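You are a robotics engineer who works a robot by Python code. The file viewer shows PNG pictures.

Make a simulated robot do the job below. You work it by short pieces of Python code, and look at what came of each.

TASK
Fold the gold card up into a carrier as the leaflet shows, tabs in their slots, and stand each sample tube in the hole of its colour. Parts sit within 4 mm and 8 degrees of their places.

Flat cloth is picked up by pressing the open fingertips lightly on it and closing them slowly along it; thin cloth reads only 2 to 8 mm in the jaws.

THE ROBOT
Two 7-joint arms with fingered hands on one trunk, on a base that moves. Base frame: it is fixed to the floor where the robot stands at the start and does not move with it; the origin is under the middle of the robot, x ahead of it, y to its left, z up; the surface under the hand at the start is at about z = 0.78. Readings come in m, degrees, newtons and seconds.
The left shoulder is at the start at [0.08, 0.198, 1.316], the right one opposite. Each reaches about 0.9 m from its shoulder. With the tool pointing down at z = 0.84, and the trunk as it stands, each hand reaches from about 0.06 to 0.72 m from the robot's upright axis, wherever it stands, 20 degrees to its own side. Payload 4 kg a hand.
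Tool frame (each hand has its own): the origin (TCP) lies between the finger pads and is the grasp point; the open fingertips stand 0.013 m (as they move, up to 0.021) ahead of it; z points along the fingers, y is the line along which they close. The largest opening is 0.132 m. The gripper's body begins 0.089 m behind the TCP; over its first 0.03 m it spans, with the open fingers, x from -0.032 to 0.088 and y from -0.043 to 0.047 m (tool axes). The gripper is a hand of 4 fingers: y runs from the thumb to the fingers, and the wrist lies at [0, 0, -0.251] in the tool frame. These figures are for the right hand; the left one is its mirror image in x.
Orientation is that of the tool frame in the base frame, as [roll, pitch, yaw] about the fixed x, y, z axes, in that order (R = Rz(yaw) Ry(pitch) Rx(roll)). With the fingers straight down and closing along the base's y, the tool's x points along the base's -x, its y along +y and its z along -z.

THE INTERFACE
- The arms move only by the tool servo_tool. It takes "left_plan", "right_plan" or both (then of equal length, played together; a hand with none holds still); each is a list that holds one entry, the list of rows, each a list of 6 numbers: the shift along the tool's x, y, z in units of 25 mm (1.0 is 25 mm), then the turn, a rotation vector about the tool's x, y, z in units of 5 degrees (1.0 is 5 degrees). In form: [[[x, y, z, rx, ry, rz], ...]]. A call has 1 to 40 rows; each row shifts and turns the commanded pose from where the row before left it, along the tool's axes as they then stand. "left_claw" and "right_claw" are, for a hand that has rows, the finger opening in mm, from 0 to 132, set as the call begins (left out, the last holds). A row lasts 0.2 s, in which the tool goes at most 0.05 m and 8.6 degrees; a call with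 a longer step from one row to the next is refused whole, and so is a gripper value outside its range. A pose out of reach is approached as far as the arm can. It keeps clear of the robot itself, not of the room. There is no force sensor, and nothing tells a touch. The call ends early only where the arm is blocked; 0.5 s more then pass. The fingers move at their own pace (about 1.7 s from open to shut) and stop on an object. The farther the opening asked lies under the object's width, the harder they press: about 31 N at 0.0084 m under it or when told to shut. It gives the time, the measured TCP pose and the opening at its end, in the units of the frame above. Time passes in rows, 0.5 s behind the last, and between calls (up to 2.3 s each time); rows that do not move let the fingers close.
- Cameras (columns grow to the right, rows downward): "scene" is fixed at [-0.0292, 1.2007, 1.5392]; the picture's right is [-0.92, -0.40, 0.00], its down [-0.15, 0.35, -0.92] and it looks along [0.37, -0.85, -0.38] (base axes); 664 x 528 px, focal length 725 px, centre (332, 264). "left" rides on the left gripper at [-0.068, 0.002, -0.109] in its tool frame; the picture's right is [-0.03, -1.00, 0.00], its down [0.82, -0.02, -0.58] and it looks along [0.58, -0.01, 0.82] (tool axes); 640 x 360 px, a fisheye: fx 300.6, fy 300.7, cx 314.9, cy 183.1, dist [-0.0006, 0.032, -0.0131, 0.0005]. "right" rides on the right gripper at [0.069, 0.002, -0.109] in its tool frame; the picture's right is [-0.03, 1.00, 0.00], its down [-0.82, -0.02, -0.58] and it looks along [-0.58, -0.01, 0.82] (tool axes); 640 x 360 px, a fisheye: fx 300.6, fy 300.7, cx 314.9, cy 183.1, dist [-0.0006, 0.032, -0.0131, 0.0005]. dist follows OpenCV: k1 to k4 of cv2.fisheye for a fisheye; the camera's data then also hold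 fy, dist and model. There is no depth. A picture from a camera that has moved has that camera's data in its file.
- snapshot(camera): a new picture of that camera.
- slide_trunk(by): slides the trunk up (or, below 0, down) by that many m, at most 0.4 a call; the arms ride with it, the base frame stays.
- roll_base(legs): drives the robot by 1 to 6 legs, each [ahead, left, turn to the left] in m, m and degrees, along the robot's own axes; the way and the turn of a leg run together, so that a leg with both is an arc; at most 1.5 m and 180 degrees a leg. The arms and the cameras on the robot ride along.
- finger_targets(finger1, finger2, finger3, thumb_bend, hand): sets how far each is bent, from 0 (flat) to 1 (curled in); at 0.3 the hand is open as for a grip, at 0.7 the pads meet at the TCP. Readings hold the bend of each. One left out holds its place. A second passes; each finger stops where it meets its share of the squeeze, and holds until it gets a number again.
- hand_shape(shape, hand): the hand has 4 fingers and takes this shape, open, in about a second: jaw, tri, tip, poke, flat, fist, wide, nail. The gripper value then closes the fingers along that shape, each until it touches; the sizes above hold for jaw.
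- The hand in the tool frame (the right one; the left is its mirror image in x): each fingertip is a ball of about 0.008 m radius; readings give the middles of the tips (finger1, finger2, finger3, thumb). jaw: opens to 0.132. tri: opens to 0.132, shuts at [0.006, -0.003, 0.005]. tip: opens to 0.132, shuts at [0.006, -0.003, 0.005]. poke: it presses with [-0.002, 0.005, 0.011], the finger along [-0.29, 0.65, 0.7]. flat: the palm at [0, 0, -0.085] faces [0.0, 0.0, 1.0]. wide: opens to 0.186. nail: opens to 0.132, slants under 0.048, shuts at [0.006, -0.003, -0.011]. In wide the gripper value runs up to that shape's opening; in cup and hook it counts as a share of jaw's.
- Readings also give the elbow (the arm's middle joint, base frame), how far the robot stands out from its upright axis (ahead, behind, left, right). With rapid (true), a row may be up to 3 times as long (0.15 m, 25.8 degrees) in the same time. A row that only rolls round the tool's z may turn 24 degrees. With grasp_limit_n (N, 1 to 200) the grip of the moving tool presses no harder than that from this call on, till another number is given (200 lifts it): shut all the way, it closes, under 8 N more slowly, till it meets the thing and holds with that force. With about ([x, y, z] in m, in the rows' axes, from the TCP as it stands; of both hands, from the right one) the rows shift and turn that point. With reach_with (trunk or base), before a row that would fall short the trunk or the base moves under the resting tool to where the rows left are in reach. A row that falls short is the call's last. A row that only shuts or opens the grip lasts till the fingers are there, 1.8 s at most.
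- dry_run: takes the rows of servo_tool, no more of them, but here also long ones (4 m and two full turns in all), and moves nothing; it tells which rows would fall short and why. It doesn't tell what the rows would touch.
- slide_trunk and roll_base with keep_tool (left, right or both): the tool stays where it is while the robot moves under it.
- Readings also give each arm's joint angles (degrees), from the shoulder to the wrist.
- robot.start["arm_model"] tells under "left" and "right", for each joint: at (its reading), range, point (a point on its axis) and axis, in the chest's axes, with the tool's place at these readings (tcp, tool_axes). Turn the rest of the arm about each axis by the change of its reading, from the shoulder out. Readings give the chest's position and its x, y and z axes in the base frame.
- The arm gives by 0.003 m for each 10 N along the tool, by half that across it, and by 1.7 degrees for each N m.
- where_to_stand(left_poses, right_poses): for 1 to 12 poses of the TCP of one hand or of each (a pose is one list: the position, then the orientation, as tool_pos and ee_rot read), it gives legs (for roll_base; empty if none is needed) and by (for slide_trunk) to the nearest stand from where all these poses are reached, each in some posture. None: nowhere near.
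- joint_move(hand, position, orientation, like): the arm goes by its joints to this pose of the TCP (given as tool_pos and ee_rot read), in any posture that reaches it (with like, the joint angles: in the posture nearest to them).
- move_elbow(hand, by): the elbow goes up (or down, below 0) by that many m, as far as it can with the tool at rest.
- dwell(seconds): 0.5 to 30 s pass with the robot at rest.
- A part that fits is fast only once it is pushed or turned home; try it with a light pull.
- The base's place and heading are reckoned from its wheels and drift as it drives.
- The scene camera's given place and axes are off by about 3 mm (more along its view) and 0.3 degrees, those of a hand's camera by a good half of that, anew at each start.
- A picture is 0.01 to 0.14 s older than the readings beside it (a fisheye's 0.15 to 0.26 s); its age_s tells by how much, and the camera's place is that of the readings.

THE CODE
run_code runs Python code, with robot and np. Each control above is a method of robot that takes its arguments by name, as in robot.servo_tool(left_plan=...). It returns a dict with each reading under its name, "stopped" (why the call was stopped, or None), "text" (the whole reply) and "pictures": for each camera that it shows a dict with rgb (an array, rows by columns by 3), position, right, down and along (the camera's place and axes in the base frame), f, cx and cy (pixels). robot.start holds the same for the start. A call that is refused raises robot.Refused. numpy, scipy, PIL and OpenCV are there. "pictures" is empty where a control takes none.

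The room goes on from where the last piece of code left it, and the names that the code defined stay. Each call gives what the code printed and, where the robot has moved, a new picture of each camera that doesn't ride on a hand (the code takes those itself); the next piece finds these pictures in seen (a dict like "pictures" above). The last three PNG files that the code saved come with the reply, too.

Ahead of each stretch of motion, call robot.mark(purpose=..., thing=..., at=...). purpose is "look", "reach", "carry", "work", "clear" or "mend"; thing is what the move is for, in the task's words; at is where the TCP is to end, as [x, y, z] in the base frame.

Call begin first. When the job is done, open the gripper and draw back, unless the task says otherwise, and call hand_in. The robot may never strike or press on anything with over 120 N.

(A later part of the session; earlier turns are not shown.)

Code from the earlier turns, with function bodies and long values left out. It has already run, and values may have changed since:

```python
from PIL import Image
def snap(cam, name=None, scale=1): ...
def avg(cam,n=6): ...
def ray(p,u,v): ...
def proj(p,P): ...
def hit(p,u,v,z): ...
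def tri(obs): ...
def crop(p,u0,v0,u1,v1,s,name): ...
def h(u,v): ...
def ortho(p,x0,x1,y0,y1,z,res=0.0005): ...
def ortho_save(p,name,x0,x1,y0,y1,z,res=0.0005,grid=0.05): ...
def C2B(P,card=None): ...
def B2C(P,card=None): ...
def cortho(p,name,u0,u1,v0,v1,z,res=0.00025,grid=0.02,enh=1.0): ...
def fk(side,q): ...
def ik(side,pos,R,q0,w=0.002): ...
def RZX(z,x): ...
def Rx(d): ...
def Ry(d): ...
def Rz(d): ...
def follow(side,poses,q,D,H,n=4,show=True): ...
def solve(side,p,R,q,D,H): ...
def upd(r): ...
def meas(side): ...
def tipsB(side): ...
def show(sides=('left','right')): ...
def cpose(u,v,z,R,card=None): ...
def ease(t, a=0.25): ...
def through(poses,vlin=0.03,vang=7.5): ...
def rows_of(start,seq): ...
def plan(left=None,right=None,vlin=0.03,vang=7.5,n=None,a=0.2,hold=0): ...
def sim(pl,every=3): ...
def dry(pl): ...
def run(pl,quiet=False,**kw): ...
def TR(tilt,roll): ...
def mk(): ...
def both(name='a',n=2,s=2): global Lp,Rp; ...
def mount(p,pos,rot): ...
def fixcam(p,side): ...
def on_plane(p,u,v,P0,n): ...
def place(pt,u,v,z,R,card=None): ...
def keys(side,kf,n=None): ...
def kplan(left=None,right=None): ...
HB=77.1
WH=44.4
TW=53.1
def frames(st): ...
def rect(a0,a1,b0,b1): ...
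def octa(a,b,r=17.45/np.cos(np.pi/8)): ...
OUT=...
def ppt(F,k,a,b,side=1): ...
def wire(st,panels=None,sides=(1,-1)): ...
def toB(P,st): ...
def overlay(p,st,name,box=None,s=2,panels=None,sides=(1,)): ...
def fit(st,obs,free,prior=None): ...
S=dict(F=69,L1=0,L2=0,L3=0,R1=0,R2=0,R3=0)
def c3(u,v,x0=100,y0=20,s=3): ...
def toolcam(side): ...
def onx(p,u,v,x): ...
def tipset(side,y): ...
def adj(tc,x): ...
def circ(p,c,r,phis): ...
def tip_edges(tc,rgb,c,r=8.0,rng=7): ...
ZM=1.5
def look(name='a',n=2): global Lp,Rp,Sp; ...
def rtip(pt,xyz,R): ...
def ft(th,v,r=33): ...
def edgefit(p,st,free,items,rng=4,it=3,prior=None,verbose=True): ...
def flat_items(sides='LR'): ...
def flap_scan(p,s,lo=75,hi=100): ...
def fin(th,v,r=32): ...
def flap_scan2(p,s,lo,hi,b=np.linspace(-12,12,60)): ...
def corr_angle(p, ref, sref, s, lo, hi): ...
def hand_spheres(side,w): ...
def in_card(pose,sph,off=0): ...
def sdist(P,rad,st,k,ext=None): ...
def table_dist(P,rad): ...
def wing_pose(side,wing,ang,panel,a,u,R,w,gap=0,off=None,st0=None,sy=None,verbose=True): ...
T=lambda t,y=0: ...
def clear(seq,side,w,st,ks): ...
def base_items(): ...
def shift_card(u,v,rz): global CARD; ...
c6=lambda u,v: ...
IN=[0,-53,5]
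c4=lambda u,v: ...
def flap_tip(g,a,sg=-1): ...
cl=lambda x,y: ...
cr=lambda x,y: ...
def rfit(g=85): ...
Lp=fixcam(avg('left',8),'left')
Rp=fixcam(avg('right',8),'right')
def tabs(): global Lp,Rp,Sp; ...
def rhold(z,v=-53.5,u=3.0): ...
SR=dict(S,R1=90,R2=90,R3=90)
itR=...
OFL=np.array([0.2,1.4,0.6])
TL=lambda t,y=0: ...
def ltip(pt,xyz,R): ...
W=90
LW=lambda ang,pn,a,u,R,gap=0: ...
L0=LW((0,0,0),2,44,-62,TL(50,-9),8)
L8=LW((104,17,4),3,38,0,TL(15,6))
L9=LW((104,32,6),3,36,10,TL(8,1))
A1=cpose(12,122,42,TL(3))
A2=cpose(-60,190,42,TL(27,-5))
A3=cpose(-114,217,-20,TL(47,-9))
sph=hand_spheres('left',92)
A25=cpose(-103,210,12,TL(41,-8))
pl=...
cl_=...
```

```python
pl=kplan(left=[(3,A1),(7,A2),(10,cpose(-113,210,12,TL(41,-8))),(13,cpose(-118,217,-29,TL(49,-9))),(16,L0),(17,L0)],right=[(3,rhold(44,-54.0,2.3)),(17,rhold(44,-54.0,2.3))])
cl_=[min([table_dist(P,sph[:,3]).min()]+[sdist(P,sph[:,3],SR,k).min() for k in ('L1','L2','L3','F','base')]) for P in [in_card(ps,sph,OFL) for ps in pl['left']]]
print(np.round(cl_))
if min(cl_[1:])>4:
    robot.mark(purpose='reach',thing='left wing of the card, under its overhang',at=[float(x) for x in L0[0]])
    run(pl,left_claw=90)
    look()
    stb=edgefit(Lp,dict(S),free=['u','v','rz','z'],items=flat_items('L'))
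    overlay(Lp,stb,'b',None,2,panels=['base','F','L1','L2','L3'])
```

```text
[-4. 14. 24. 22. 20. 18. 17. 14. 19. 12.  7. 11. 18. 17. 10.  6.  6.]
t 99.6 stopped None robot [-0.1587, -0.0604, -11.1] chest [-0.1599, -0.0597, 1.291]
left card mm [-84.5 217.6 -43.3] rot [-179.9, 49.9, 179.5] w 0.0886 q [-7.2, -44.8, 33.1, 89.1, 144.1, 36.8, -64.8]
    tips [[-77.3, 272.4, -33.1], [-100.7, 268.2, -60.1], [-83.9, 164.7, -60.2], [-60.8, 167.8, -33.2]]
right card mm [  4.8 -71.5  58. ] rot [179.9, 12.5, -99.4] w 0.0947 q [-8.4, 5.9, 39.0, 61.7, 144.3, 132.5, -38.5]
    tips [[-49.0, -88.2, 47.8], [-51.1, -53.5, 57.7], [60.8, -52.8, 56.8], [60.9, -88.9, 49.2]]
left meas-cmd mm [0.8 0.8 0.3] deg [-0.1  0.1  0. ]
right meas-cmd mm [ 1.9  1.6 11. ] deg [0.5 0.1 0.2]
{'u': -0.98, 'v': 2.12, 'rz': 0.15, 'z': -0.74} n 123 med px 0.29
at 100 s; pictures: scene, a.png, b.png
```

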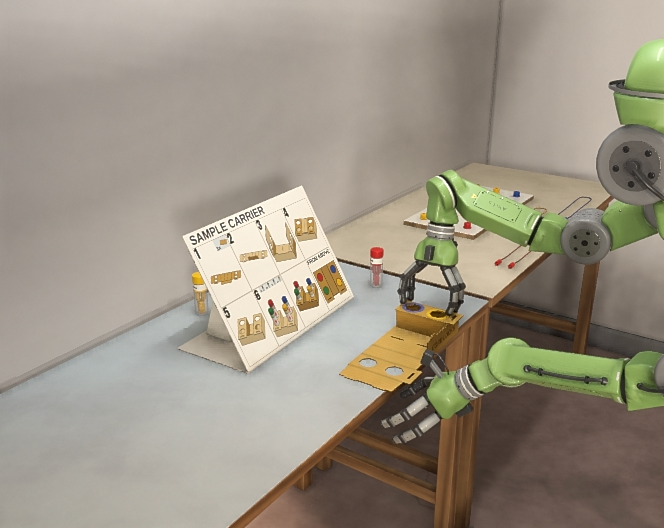

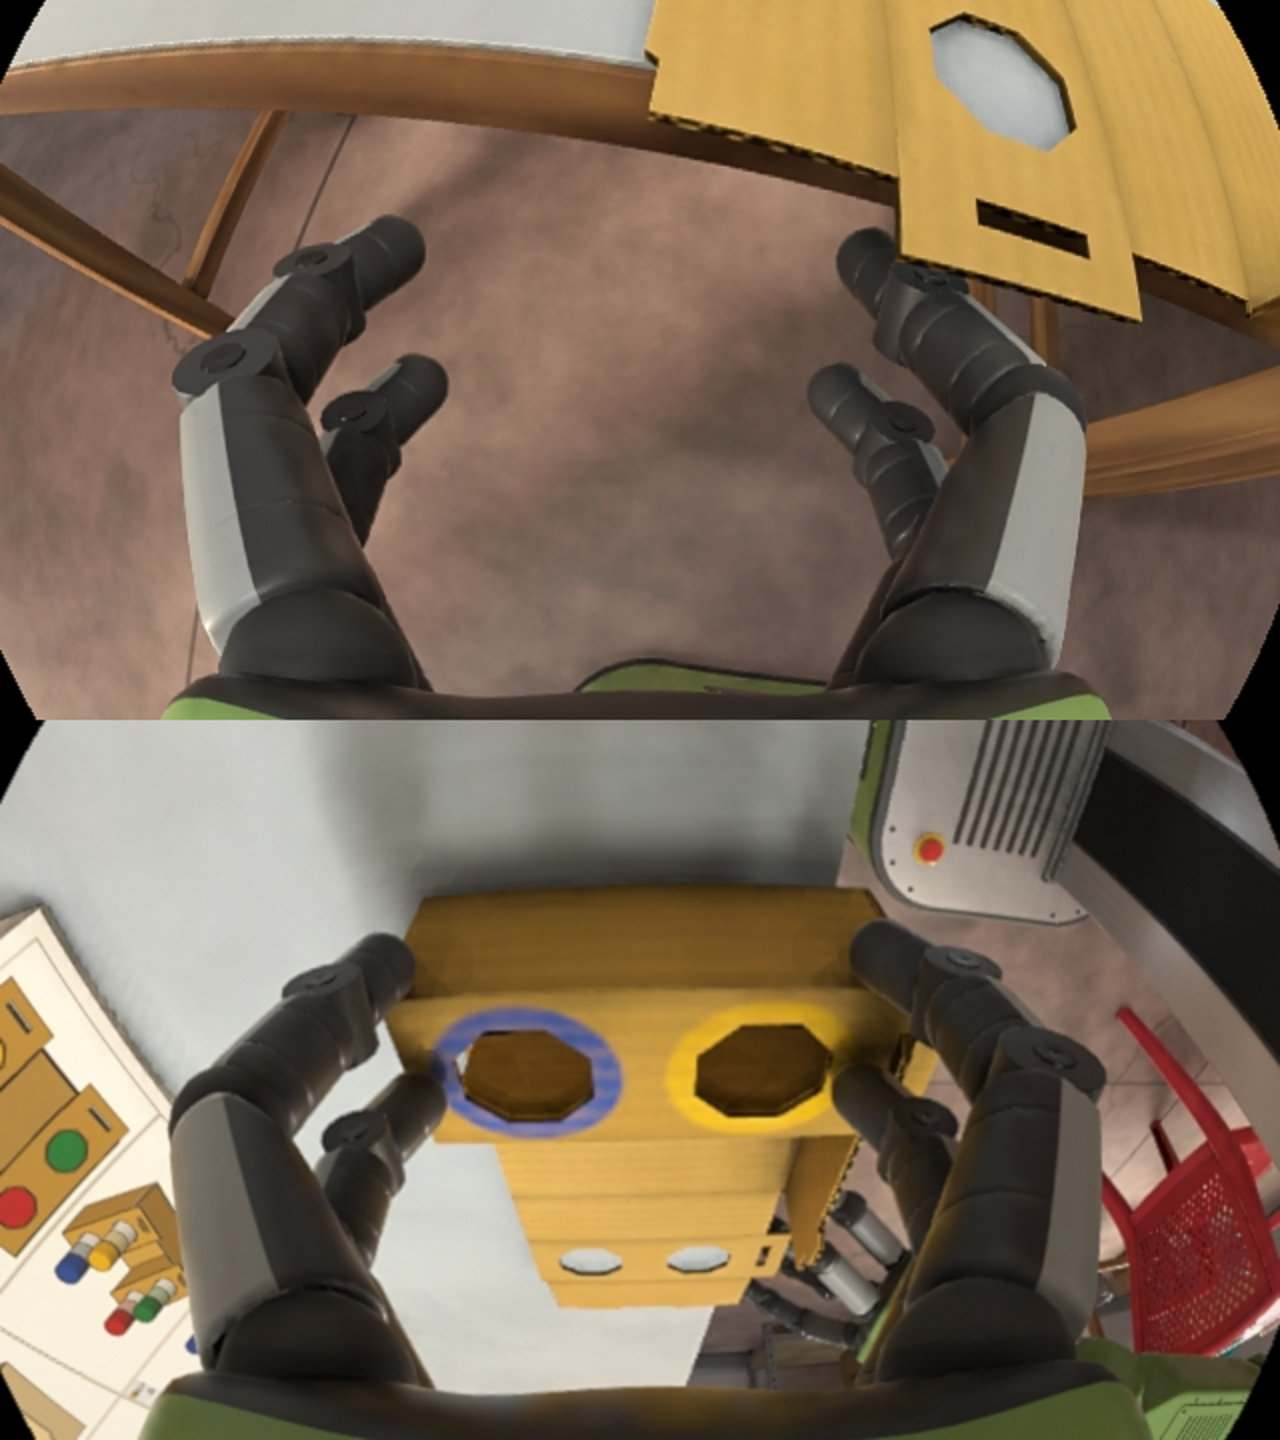

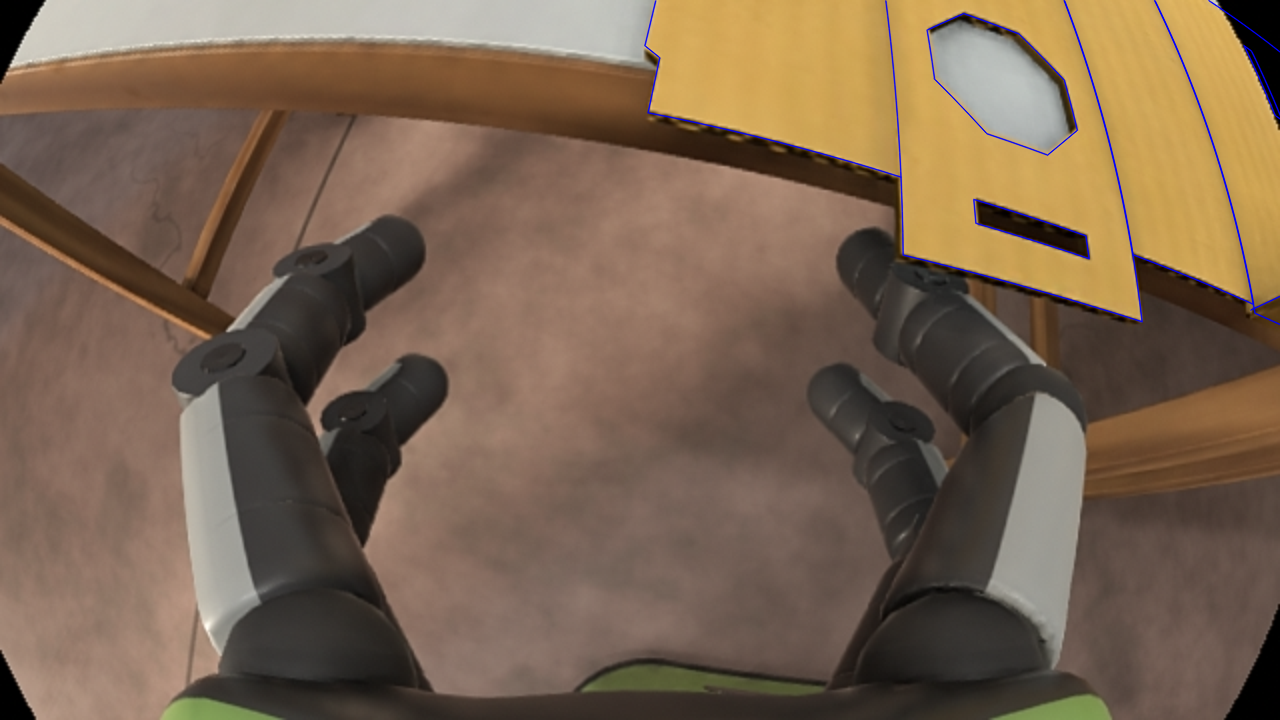

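```python
OFL=np.array([-0.4,1.8,0.2])
L1=LW((12,7,0),2,43,-60,TL(50,-9))
L2=LW((26,10,0),2,44,-57,TL(48,-7))
L3=LW((42,10,0),3,3,-54,TL(45,-3))
L4=LW((60,11,0),3,14,-51,TL(41,-1))
L5=LW((74,12,1),3,25,-47,TL(36,5))
pl=kplan(left=[(4,L1),(7,L2),(11,L3),(15,L4),(19,L5),(20,L5)]); sim(pl)
robot.mark(purpose='work',thing='left side wall of the card: fold it up',at=[float(x) for x in L5[0]])
run(pl); show(('right',))
look()
itL=[('L2',p,1) for p in OUT['2'][1:]]+[('L3',OUT['3'][0],1),('L2',[(0,64.5),(TW,64.5)],1)]
stL=edgefit(Rp,dict(SR,u=1,v=-1,L1=74,L2=12,L3=1),free=['L1','L2','u'],items=itL,rng=6)
overlay(Rp,stL,'b',(180,130,480,340),4,panels=['L1','L2','L3','F','base'],sides=(1,))
```

```text
(12, 7, 0) tip [-60. 171.  -4.] touch panel 2 sph 61 at a=43 u=-82 | table 4 flap 78 hand 201 wing-other 131
(26, 10, 0) tip [-57. 172.  21.] touch panel 2 sph 62 at a=53 u=-83 | table 13 flap 79 hand 201 wing-other 131
(42, 10, 0) tip [-54. 159.  64.] touch panel 3 sph 58 at a=10 u=-65 | table 41 flap 73 hand 191 wing-other 131
(60, 11, 0) tip [-51. 138.  98.] touch panel 3 sph 60 at a=30 u=-67 | table 71 flap 57 hand 175 wing-other 131
(74, 12, 1) tip [-47. 109. 121.] touch panel 3 sph 60 at a=45 u=-62 | table 93 flap 51 hand 152 wing-other 130
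left 0 [ -7. -45.  33.  89. 144.  37. -65.] 0.0 0.0
left 3 [ -6. -48.  36.  93. 148.  41. -72.] 0.0 0.0
left 6 [ -3. -49.  39.  97. 155.  47. -85.] 0.0 0.0
left 9 [ -2. -51.  44. 101. 158.  57. -96.] 0.0 0.0
left 12 [  -3.  -51.   49.  103.  156.   68. -101.] 0.0 0.0
left 15 [  -6.  -51.   55.  102.  153.   79. -105.] 0.0 0.0
left 18 [  -7.  -48.   60.   99.  151.   90. -113.] 0.0 0.0
left 19 [  -7.  -48.   60.   99.  151.   90. -113.] 0.0 0.0
t 104.0 stopped None robot [-0.1587, -0.0604, -11.1] chest [-0.1595, -0.0595, 1.291]
left card mm [-60.1 165.8 115.3] rot [-179.9, 36.4, 165.7] w 0.0896 q [-7.0, -51.0, 63.2, 97.4, 152.2, 87.4, -111.8]
    tips [[-38.0, 217.1, 121.6], [-67.4, 219.0, 100.8], [-75.8, 114.6, 100.7], [-47.0, 111.6, 121.5]]
left meas-cmd mm [0.2 1.  0.3] deg [-0.1 -0.4  0.2]
t 104.0 stopped None robot [-0.1587, -0.0604, -11.1] chest [-0.1595, -0.0595, 1.291]
right card mm [  5.3 -71.3  57.7] rot [-179.8, 12.5, -99.6] w 0.0941 q [-8.4, 5.8, 38.9, 61.9, 144.4, 132.2, -38.0]
    tips [[-48.6, -87.7, 47.2], [-49.3, -52.6, 56.9], [61.3, -52.8, 56.8], [61.3, -88.8, 49.2]]
{'L1': 75.82, 'L2': 4.19, 'u': 1.76} n 89 med px 0.53
at 104 s; pictures: scene, a.png, b.png
```

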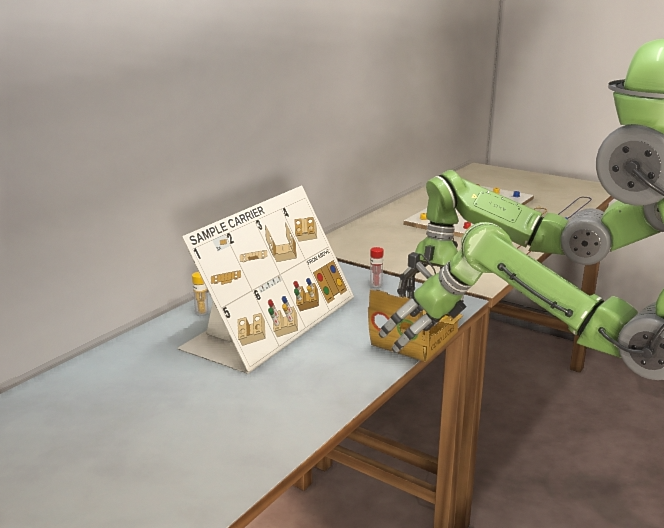

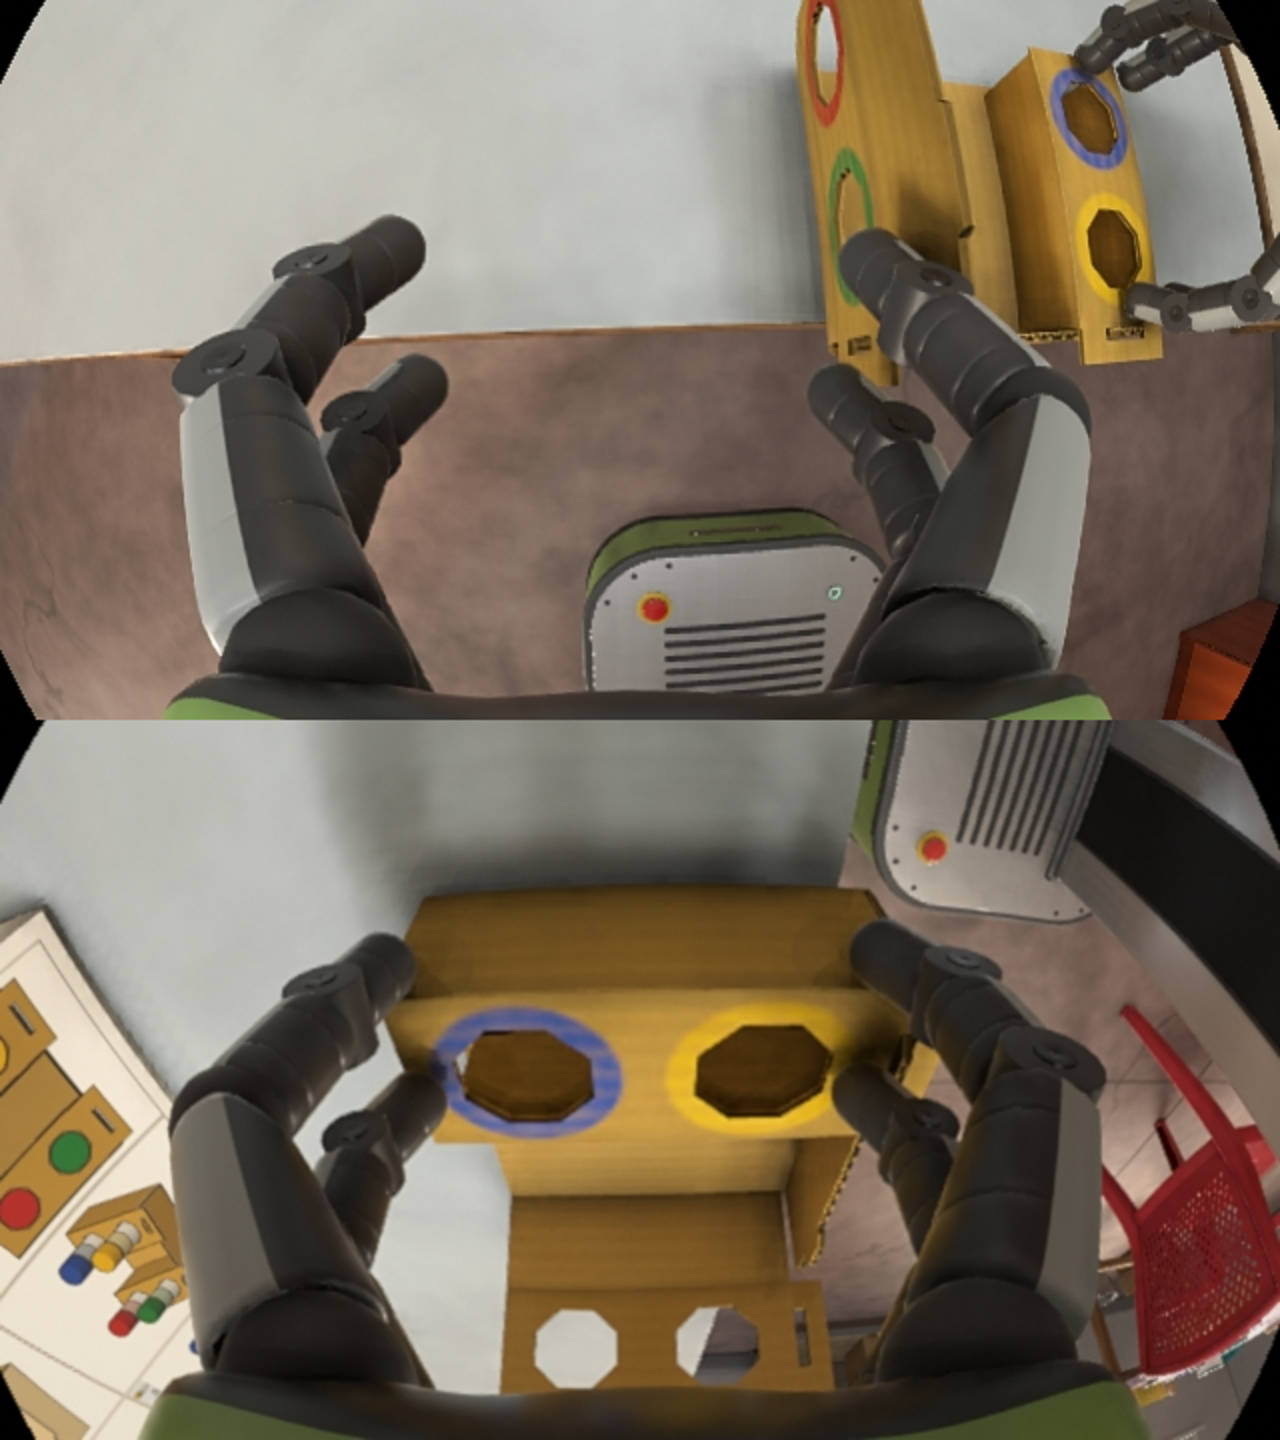

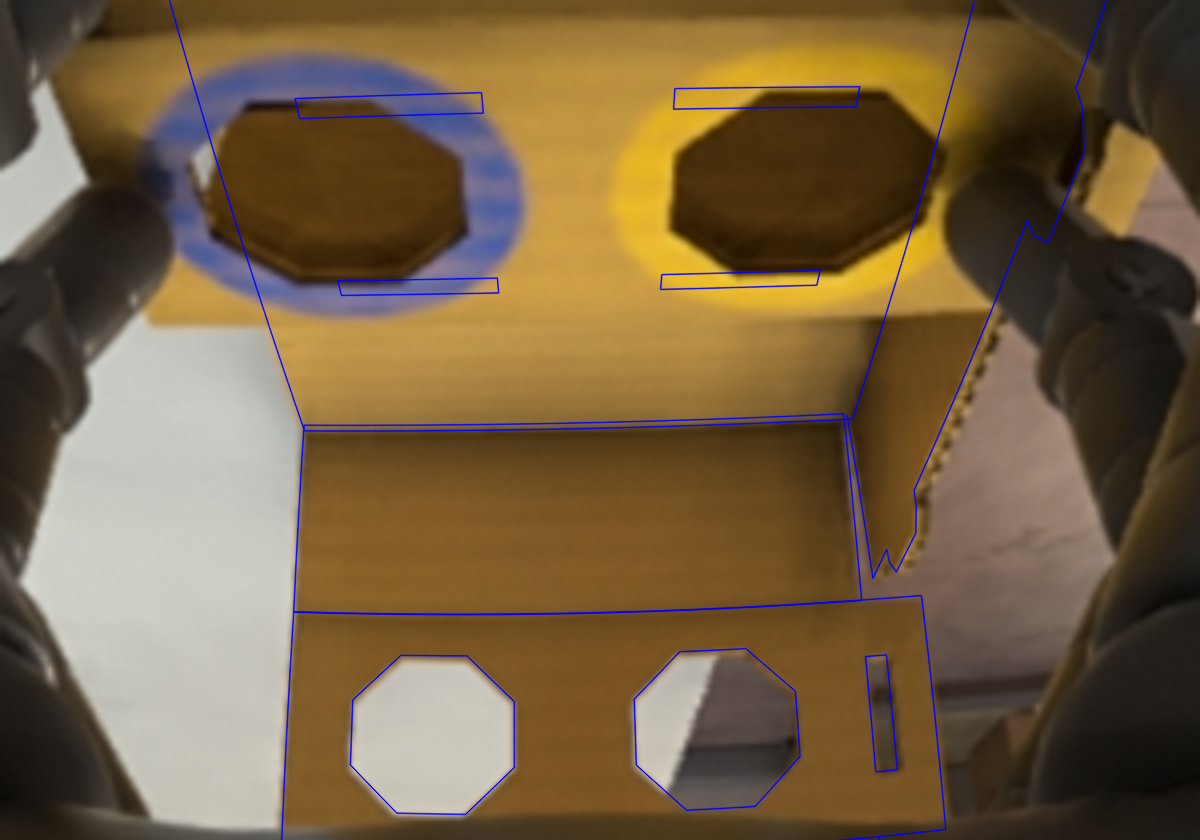

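```python
L6=LW((84,13,3),3,33,-34,TL(31,11))
L7=LW((94,14,4),3,37,-14,TL(23,11))
L8=LW((103,17,4),3,38,0,TL(15,6))
L9=LW((104,31,6),3,36,10,TL(8,1))
L10=ltip(IN,(-3,2,99),TL(2)); L11=ltip(IN,(-2,4,91),TL(1)); L12=ltip(IN,(-2,6.5,82),TL(1))
pl=kplan(left=[(3,L6),(6,L7),(9,L8),(12,L9),(15,L10),(17,L11),(20,L12),(21,L12)]); sim(pl); dry(pl)
robot.mark(purpose='work',thing='left top of the card: fold it over',at=[float(x) for x in L12[0]])
run(pl); show(('right',))
look()
itLo=[('L2',p,-1) for p in OUT['2']]+[('L3',OUT['3'][0],-1)]
stb=edgefit(Lp,dict(SR,v=1.5),free=['u','v','rz'],items=itR,rng=4)
stL=edgefit(Lp,dict(stb,L1=100,L2=50,L3=24),free=['L1','L2','L3'],items=itLo,rng=7)
overlay(Lp,stL,'b',(230,0,600,300),3,panels=['L2','L3','F','R2'],sides=(-1,))
```

```text
(84, 13, 3) tip [-34.  80. 133.] touch panel 3 sph 54 at a=33 u=-34 | table 105 flap 54 hand 126 wing-other 120
(94, 14, 4) tip [-14.  53. 134.] touch panel 3 sph 54 at a=37 u=-14 | table 111 flap 62 hand 94 wing-other 96
(103, 17, 4) tip [  0.  30. 129.] touch panel 3 sph 18 at a=28 u=-35 | table 110 flap 65 hand 65 wing-other 69
(104, 31, 6) tip [ 10.  10. 116.] touch panel 3 sph 18 at a=32 u=-26 | table 101 flap 60 hand 43 wing-other 45
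left 0 [  -8.  -49.   65.   95.  151.   90. -114.] 0.0 0.0
left 3 [ -11.  -40.   71.   84.  147.  104. -122.] 0.0 0.0
left 6 [ -15.  -29.   74.   70.  139.  116. -123.] 0.0 0.0
left 9 [ -18.  -18.   74.   56.  133.  125. -120.] 0.0 0.0
left 12 [ -19.   -8.   71.   46.  131.  130. -118.] 0.0 0.0
left 15 [ -18.   -2.   67.   40.  132.  131. -118.] 0.0 0.0
left 18 [ -18.   -2.   65.   40.  133.  129. -117.] 0.0 0.0
left 20 [ -18.   -2.   65.   40.  133.  129. -117.] 0.0 0.0
21 rows; every row is in reach
left fingertips at the last pose, as now bent (base frame): [[0.396, -0.056, 0.863], [0.361, -0.05, 0.862], [0.343, -0.154, 0.862], [0.378, -0.16, 0.863]]
t 108.7 stopped None robot [-0.1588, -0.0604, -11.1] chest [-0.1585, -0.0609, 1.2911]
left card mm [-1.3 61.5 88.7] rot [-179.7, 1.0, 170.4] w 0.0897 q [-17.4, -2.4, 66.0, 40.4, 133.3, 129.3, -117.6]
    tips [[16.8, 114.5, 83.3], [-19.3, 114.0, 83.5], [-19.4, 8.2, 83.8], [17.1, 9.2, 84.7]]
left meas-cmd mm [1.1 0.2 1.5] deg [-0.3 -0.  -0. ]
t 108.7 stopped None robot [-0.1588, -0.0604, -11.1] chest [-0.1585, -0.0609, 1.2911]
right card mm [  5.4 -71.1  57.6] rot [180.0, 12.7, -99.6] w 0.0933 q [-8.4, 5.8, 39.0, 61.9, 144.4, 132.3, -38.2]
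    tips [[-48.5, -87.6, 47.2], [-49.2, -52.5, 57.1], [60.8, -52.7, 56.5], [61.4, -88.7, 48.8]]
{'u': 1.69, 'v': 1.58, 'rz': -0.61} n 52 med px 0.24
{'L1': 99.29, 'L2': 50.44, 'L3': 22.48} n 31 med px 0.77
at 109 s; pictures: scene, a.png, b.png
```

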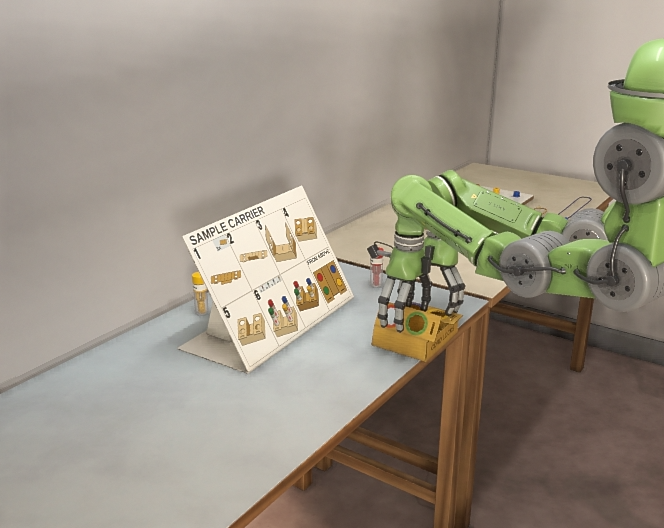

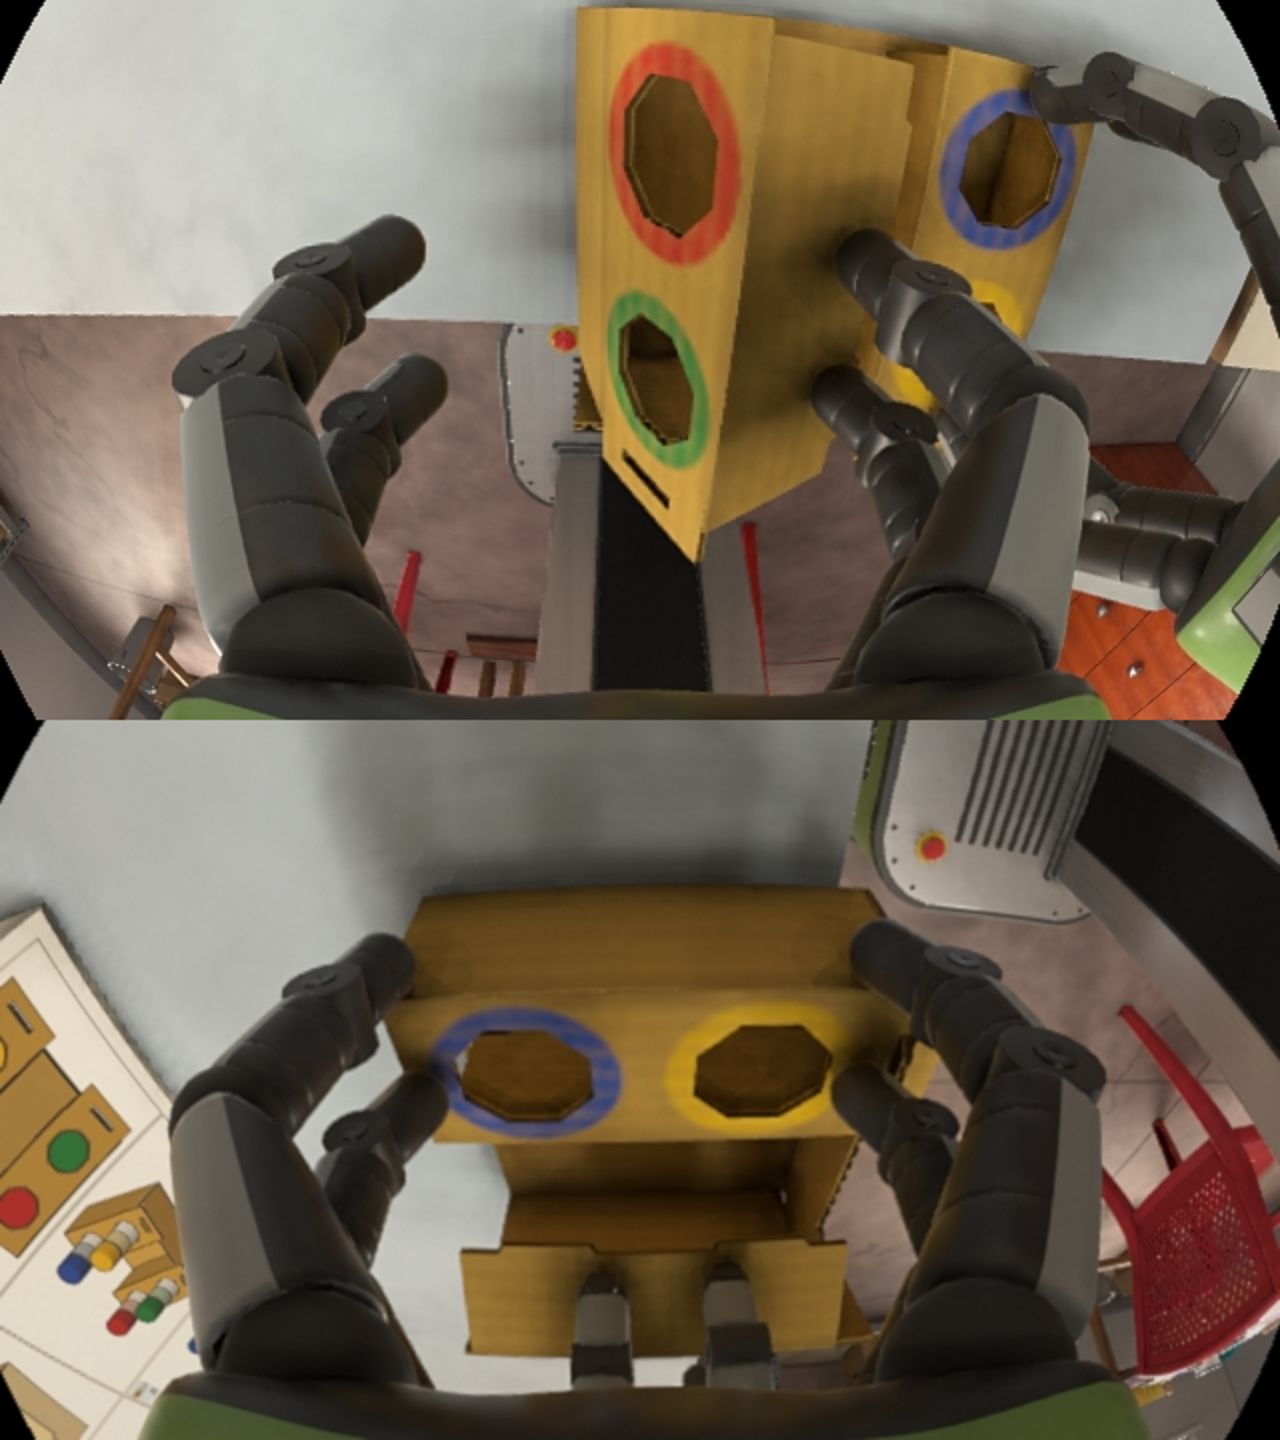

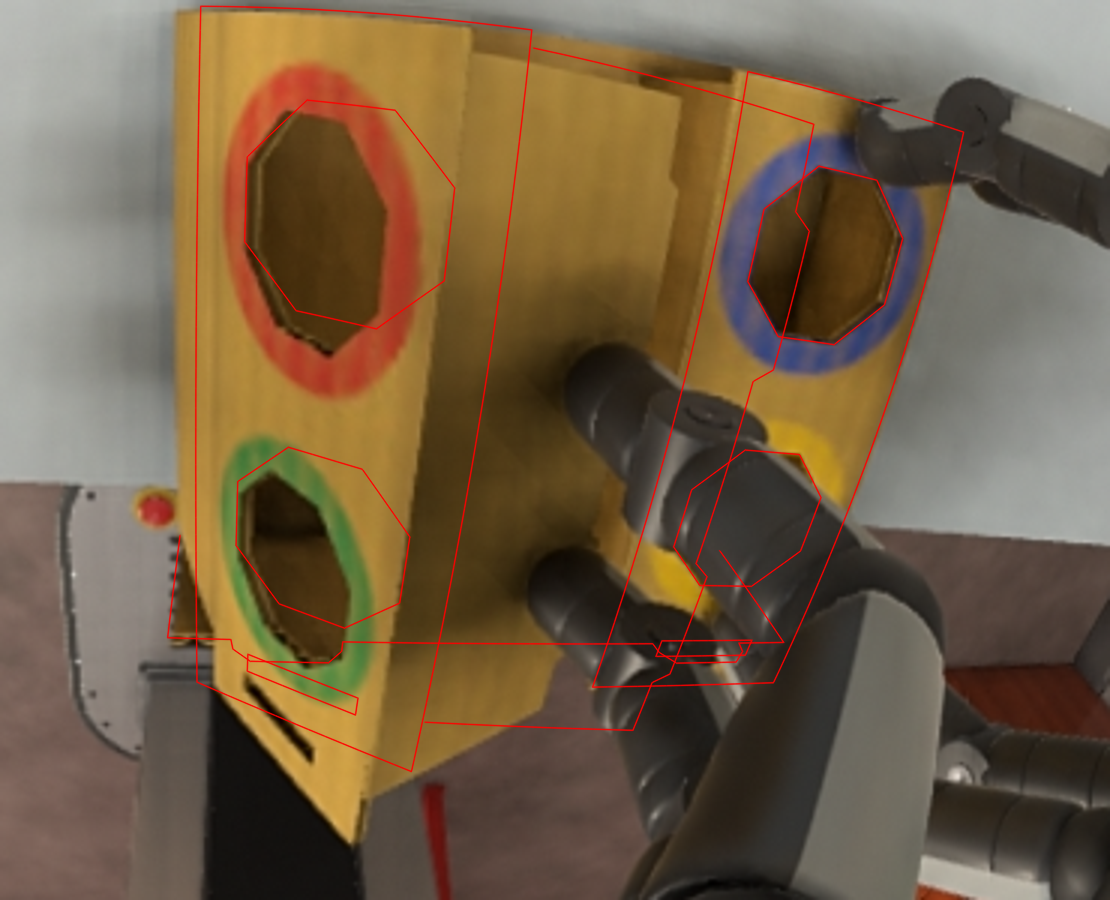

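```python
obs=[(Lp,'L2',TW,64.5,-1,*h(773,18)),(Lp,'L2',TW,-75.8,-1,*h(698,562)),(Lp,'L3',43,59,-1,*h(913,66)),(Lp,'L3',43,-58.5,-1,*h(822,472)),
     (Rp,'L3',43,59,-1,*h(461,1251-720)),(Rp,'L3',43,-58.5,-1,*h(845,1243-720))]
s0=fit(dict(SR,u=1,v=0.5,L1=100,L2=30,L3=60),obs,['L1','L2','L3'])
stL=edgefit(Lp,dict(s0,u=1.2,v=1.5),free=['L1','L2','L3','u'],items=itLo,rng=4)
a=overlay(Lp,stL,None,(270,0,500,300),4,panels=['L2','L3','F'],sides=(-1,))
Image.fromarray(a).save('b.png')
c2=proj(Sp,C2B([-0.064,0.06,0.05])).astype(int); print(c2)
Sp=avg('scene',8)
crop(Sp,c2[0]-35,c2[1]-35,c2[0]+35,c2[1]+35,12,'s')
F_=frames(stL); print({k:np.round(F_[k][0],1) for k in ('L2','L3')}, np.round(F_['L3'][0]+46*F_['L3'][1],1))
```

```text
{'L1': 113.13, 'L2': 1.14, 'L3': 95.38} rms px 1.25
{'L1': 111.26, 'L2': 2.52, 'L3': 93.68, 'u': 1.55} n 78 med px 0.49
[435 336]
{'L2': array([ 0. , 61. , 42.9]), 'L3': array([ 0. , 39.6, 91.5])} [ 0.  -1.2 70.3]
at 109 s; pictures: b.png, s.png
```

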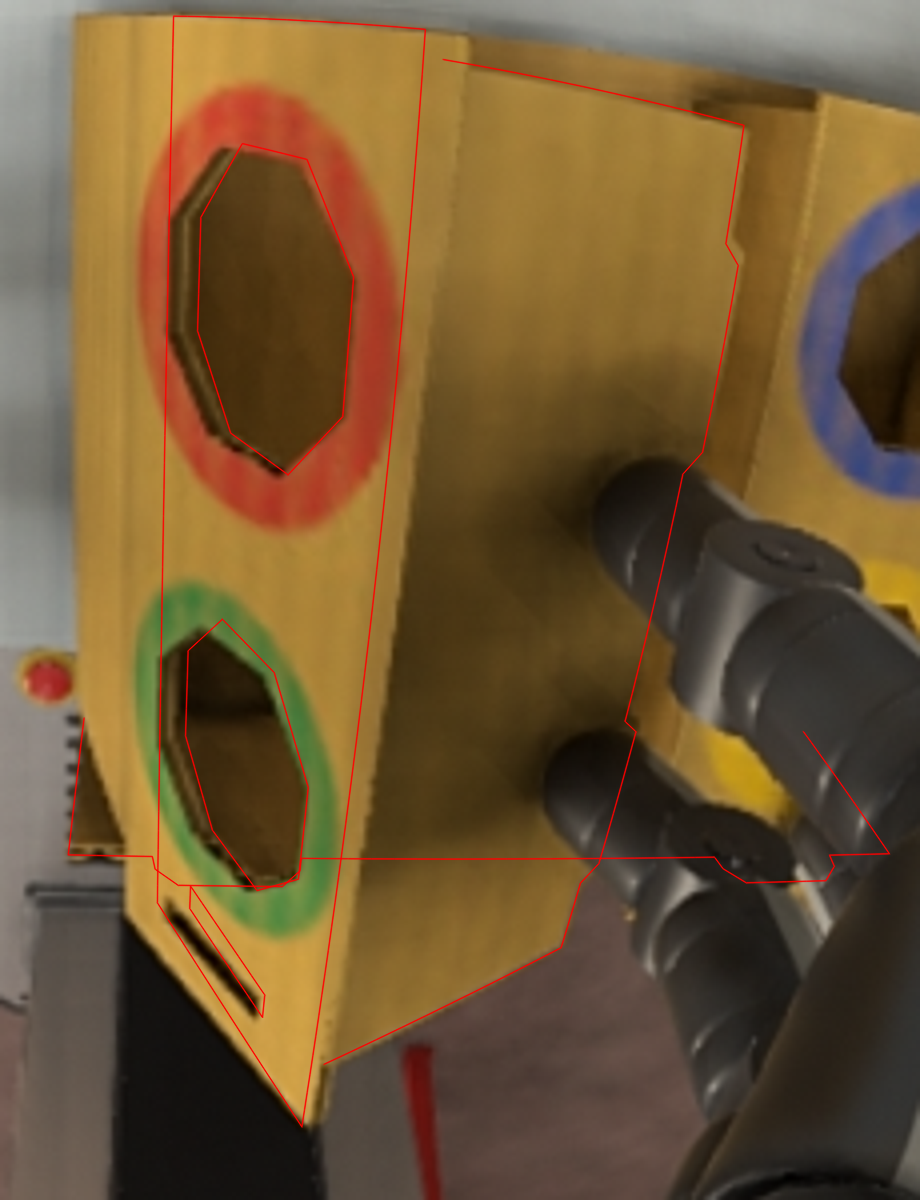

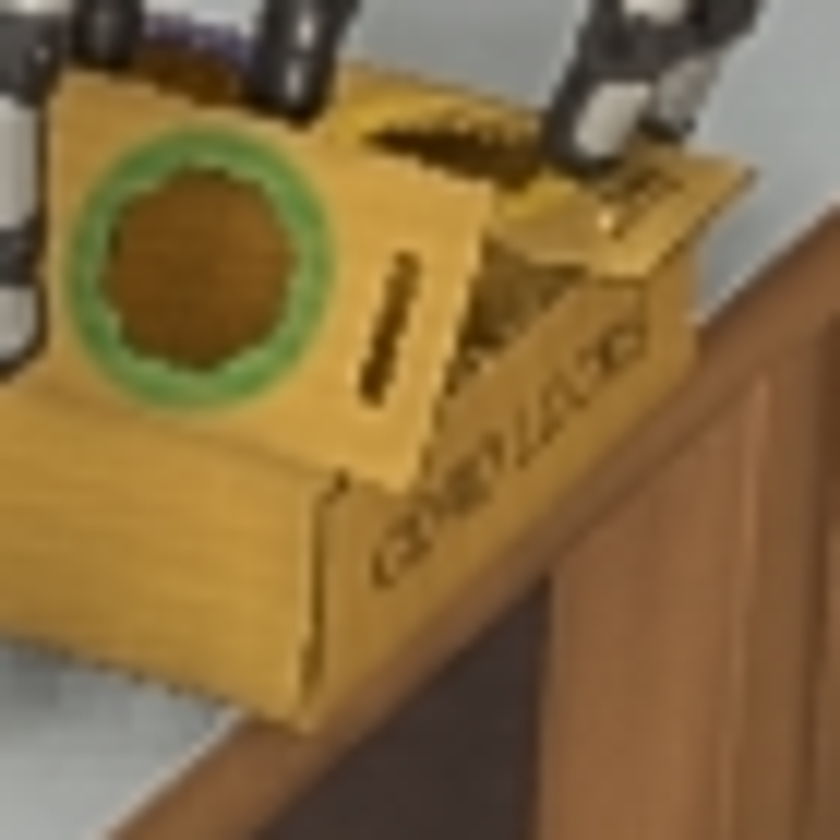

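```python
cc=lambda x,y:c3(x,y,270,0,4)
obs=[(Lp,'L2',TW+1,64.5,-1,*cc(468,35)),(Lp,'L2',TW+1,-75.8,-1,*cc(305,1128)),(Lp,'L2',0,-75.8,-1,*cc(125,915)),(Lp,'L3',43,59,-1,*cc(743,127)),(Lp,'L3',43,-58.5,-1,*cc(562,948)),
     (Lp,'L2',9.45,40.03,-1,*cc(172,217)),(Lp,'L2',9.45,25.57,-1,*cc(170,330)),(Lp,'L2',19.67,15.35,-1,*cc(210,435)),(Lp,'L2',34.13,15.35,-1,*cc(283,476)),(Lp,'L2',44.35,25.57,-1,*cc(345,412)),(Lp,'L2',44.35,40.03,-1,*cc(353,280)),(Lp,'L2',19.67,50.25,-1,*cc(228,148))]
s0=fit(dict(SR,u=1,v=1.5,L1=104,L2=20,L3=80),obs,['L1','L2','L3','u','rz'])
stL=edgefit(Lp,s0,free=['L1','L2','L3','u','rz'],items=itLo,rng=3)
a=overlay(Lp,stL,None,(270,0,500,300),4,panels=['L2','L3','F'],sides=(-1,))
Image.fromarray(a).save('b.png')
F_=frames(stL); print({k:np.round(F_[k][0],1) for k in ('L2','L3')}, np.round(F_['L3'][0]+46*F_['L3'][1],1))
overlay(Rp,dict(stL,u=1.5,v=-1),'c',(200,190,480,340),4,panels=['L1','L2','L3','F'],sides=(-1,));
```

```text
{'L1': 104.64, 'L2': 16.72, 'L3': 87.03, 'u': 0.65, 'rz': -0.77} rms px 1.14
{'L1': 104.25, 'L2': 16.61, 'L3': 85.53, 'u': 0.82, 'rz': -0.63} n 106 med px 0.30
{'L2': array([ 0. , 66.2, 44.5]), 'L3': array([ 0. , 38.9, 90.1])} [ 0.  -2.3 69.7]
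at 109 s; pictures: b.png, c.png
```

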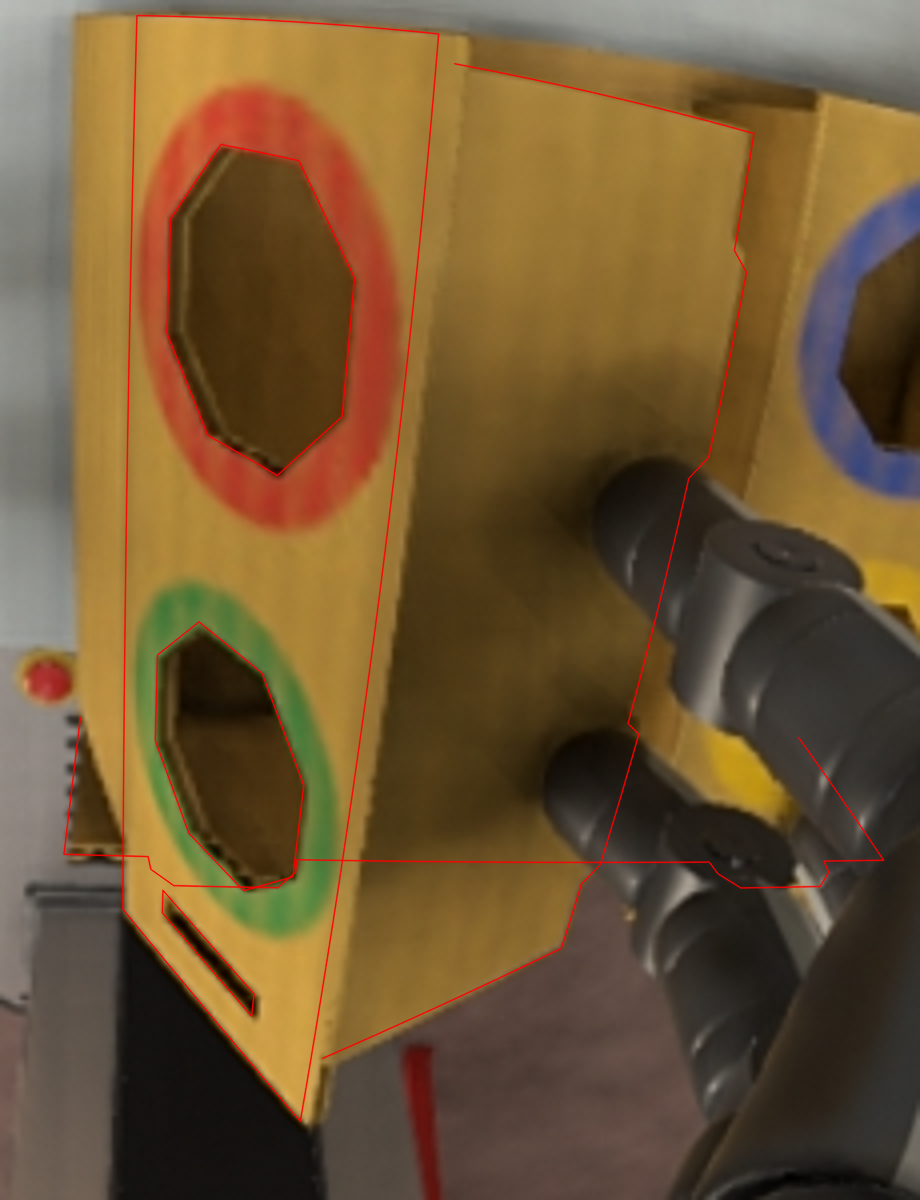

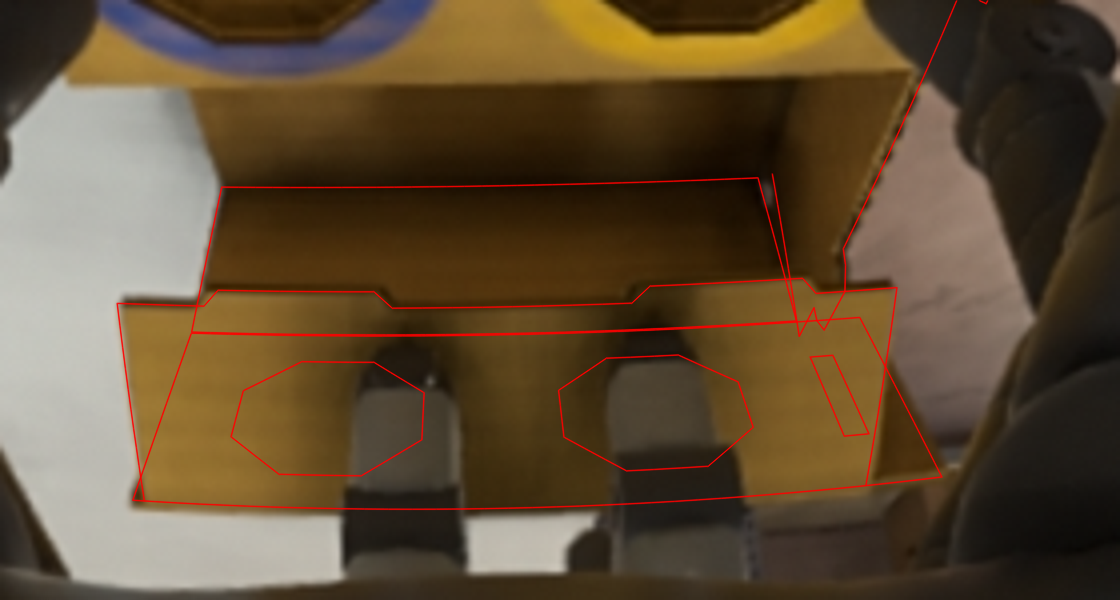

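```python
from scipy.optimize import minimize
def chain(q):
    a,b,g=np.radians(q); c1=np.array([HB,ZM]); c2=c1+WH*np.array([np.cos(a),np.sin(a)]); c3_=c2+TW*np.array([np.cos(a+b),np.sin(a+b)])
    return c2,c3_,a+b,a+b+g
def amax(th):  # wall angle that the front tab allows
    return np.interp(th,[100,121,135,142,150,160,170,180],[104.5,104.3,103.4,101,97.5,95,93,91.5])
def contact(q,B):
    c2,c3_,th,ps=chain(q); d=np.array([np.cos(ps),np.sin(ps)]); n=np.array([np.sin(ps),-np.cos(ps)])
    a=(B-c3_)@d
    if a>=0: return (B-c3_)@n-10.35, a-9.2*0+(-9.2)*0+9.2*ps, a     # gap, slip coordinate (rolling), a3
    r=B-c3_; an=np.arctan2(r[1],r[0])+np.pi/2
    return np.linalg.norm(r)-10.35, 9.2*an, a
def simw(path,q0,rest,k,mu,dl=40,steps=8,verbose=True):
    q=np.array(q0,float); rest=np.array(rest,float); k=np.array(k); B=np.array(path[0],float); s0=contact(q,B)[1]; out=[]
    for i in range(len(path)-1):
        for t in np.arange(1,steps+1)/steps:
            B=np.array(path[i])+(np.array(path[i+1])-np.array(path[i]))*t
            Nn=max(-contact(q,B)[0],0)*3.5
            for it_ in range(5):
                def E(x):
                    e=np.abs(x-rest); Eh=(k*np.where(e<dl,e*e/2,dl*(e-dl/2))).sum()*np.pi/180
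                    g,s,a=contact(x,B); ds=abs(s-s0); lim=mu*Nn/4
                    return Eh+1.75*min(g,0)**2+(2*ds*ds if ds<lim else 4*lim*(ds-lim/2))+5*max(x[0]-amax(x[0]+x[1]),0)**2+5*max(x[0]+x[1]-180,0)**2+2e-4*((x-q)**2).sum()+(5*max(88.5-x[0],0)**2 if x[0]+x[1]>168 and q[0]>87.5 else 0)
                x=minimize(E,q,method='BFGS').x; Nn=0.5*Nn+0.5*max(-contact(x,B)[0],0)*3.5
            q=x; g,s,a=contact(q,B); lim=mu*Nn/4; Tt=4*np.clip(s-s0,-lim,lim); s0=s-Tt/4; rest=np.clip(rest,q-dl,q+dl)
        out.append('B%s q %s th %.0f a3 %.0f N %.1f T %.1f cam %.1f'%(np.round(B).tolist(),np.round(q).tolist(),q[0]+q[1],a,Nn,Tt,q[0]-amax(q[0]+q[1])))
    if verbose: print('\n'.join(out))
    return q,rest
# replay of the paths so far
P=[(53,134),(30,129),(10,116),(2,99),(4,91),(6.5,82)]
for k,mu in (((3,8,3.5),0.5),((3,8,3.5),1.0),((3,12,3.5),0.8),((5,6,3.5),0.8)):
    print(k,mu); simw(P,(96,9,10),(56,0,0),k,mu)
```

```text
(3, 8, 3.5) 0.5
B[30.0, 129.0] q [104.0, 11.0, 10.0] th 115 a3 38 N 1.2 T 0.6 cam 0.0
B[10.0, 116.0] q [104.0, 22.0, 20.0] th 126 a3 37 N 2.1 T 1.1 cam 0.3
B[2.0, 99.0] q [104.0, 29.0, 37.0] th 132 a3 31 N 4.3 T -2.2 cam 0.2
B[4.0, 91.0] q [104.0, 30.0, 48.0] th 134 a3 26 N 5.5 T -2.2 cam 0.1
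B[6.0, 82.0] q [104.0, 29.0, 72.0] th 133 a3 22 N 6.4 T -0.1 cam 0.1
(3, 8, 3.5) 1.0
B[30.0, 129.0] q [104.0, 11.0, 9.0] th 115 a3 38 N 1.1 T 1.1 cam 0.0
B[10.0, 116.0] q [104.0, 22.0, 19.0] th 127 a3 37 N 2.0 T 2.0 cam 0.3
B[2.0, 99.0] q [104.0, 28.0, 38.0] th 132 a3 31 N 4.5 T -2.6 cam 0.1
B[4.0, 91.0] q [104.0, 24.0, 61.0] th 128 a3 29 N 5.0 T -1.6 cam 0.0
B[6.0, 82.0] q [104.0, 24.0, 80.0] th 128 a3 26 N 5.5 T 0.1 cam 0.0
(3, 12, 3.5) 0.8
B[30.0, 129.0] q [104.0, 10.0, 12.0] th 114 a3 37 N 1.4 T 1.1 cam 0.1
B[10.0, 116.0] q [105.0, 19.0, 25.0] th 124 a3 37 N 2.6 T 2.0 cam 0.4
B[2.0, 99.0] q [104.0, 24.0, 44.0] th 129 a3 32 N 4.6 T 0.1 cam 0.4
B[4.0, 91.0] q [104.0, 22.0, 64.0] th 126 a3 30 N 4.8 T 0.5 cam 0.3
B[6.0, 82.0] q [104.0, 22.0, 82.0] th 127 a3 27 N 5.3 T 1.9 cam 0.3
(5, 6, 3.5) 0.8
B[30.0, 129.0] q [97.0, 21.0, 13.0] th 117 a3 39 N 1.4 T 1.1 cam -7.8
B[10.0, 116.0] q [104.0, 24.0, 17.0] th 128 a3 37 N 1.9 T 0.3 cam 0.0
B[2.0, 99.0] q [100.0, 35.0, 32.0] th 135 a3 32 N 3.7 T -2.1 cam -3.0
B[4.0, 91.0] q [96.0, 39.0, 46.0] th 135 a3 30 N 4.8 T -2.0 cam -6.8
B[6.0, 82.0] q [96.0, 39.0, 66.0] th 135 a3 27 N 5.2 T -0.3 cam -7.6
at 109 s; pictures: none, as the robot has not moved
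```

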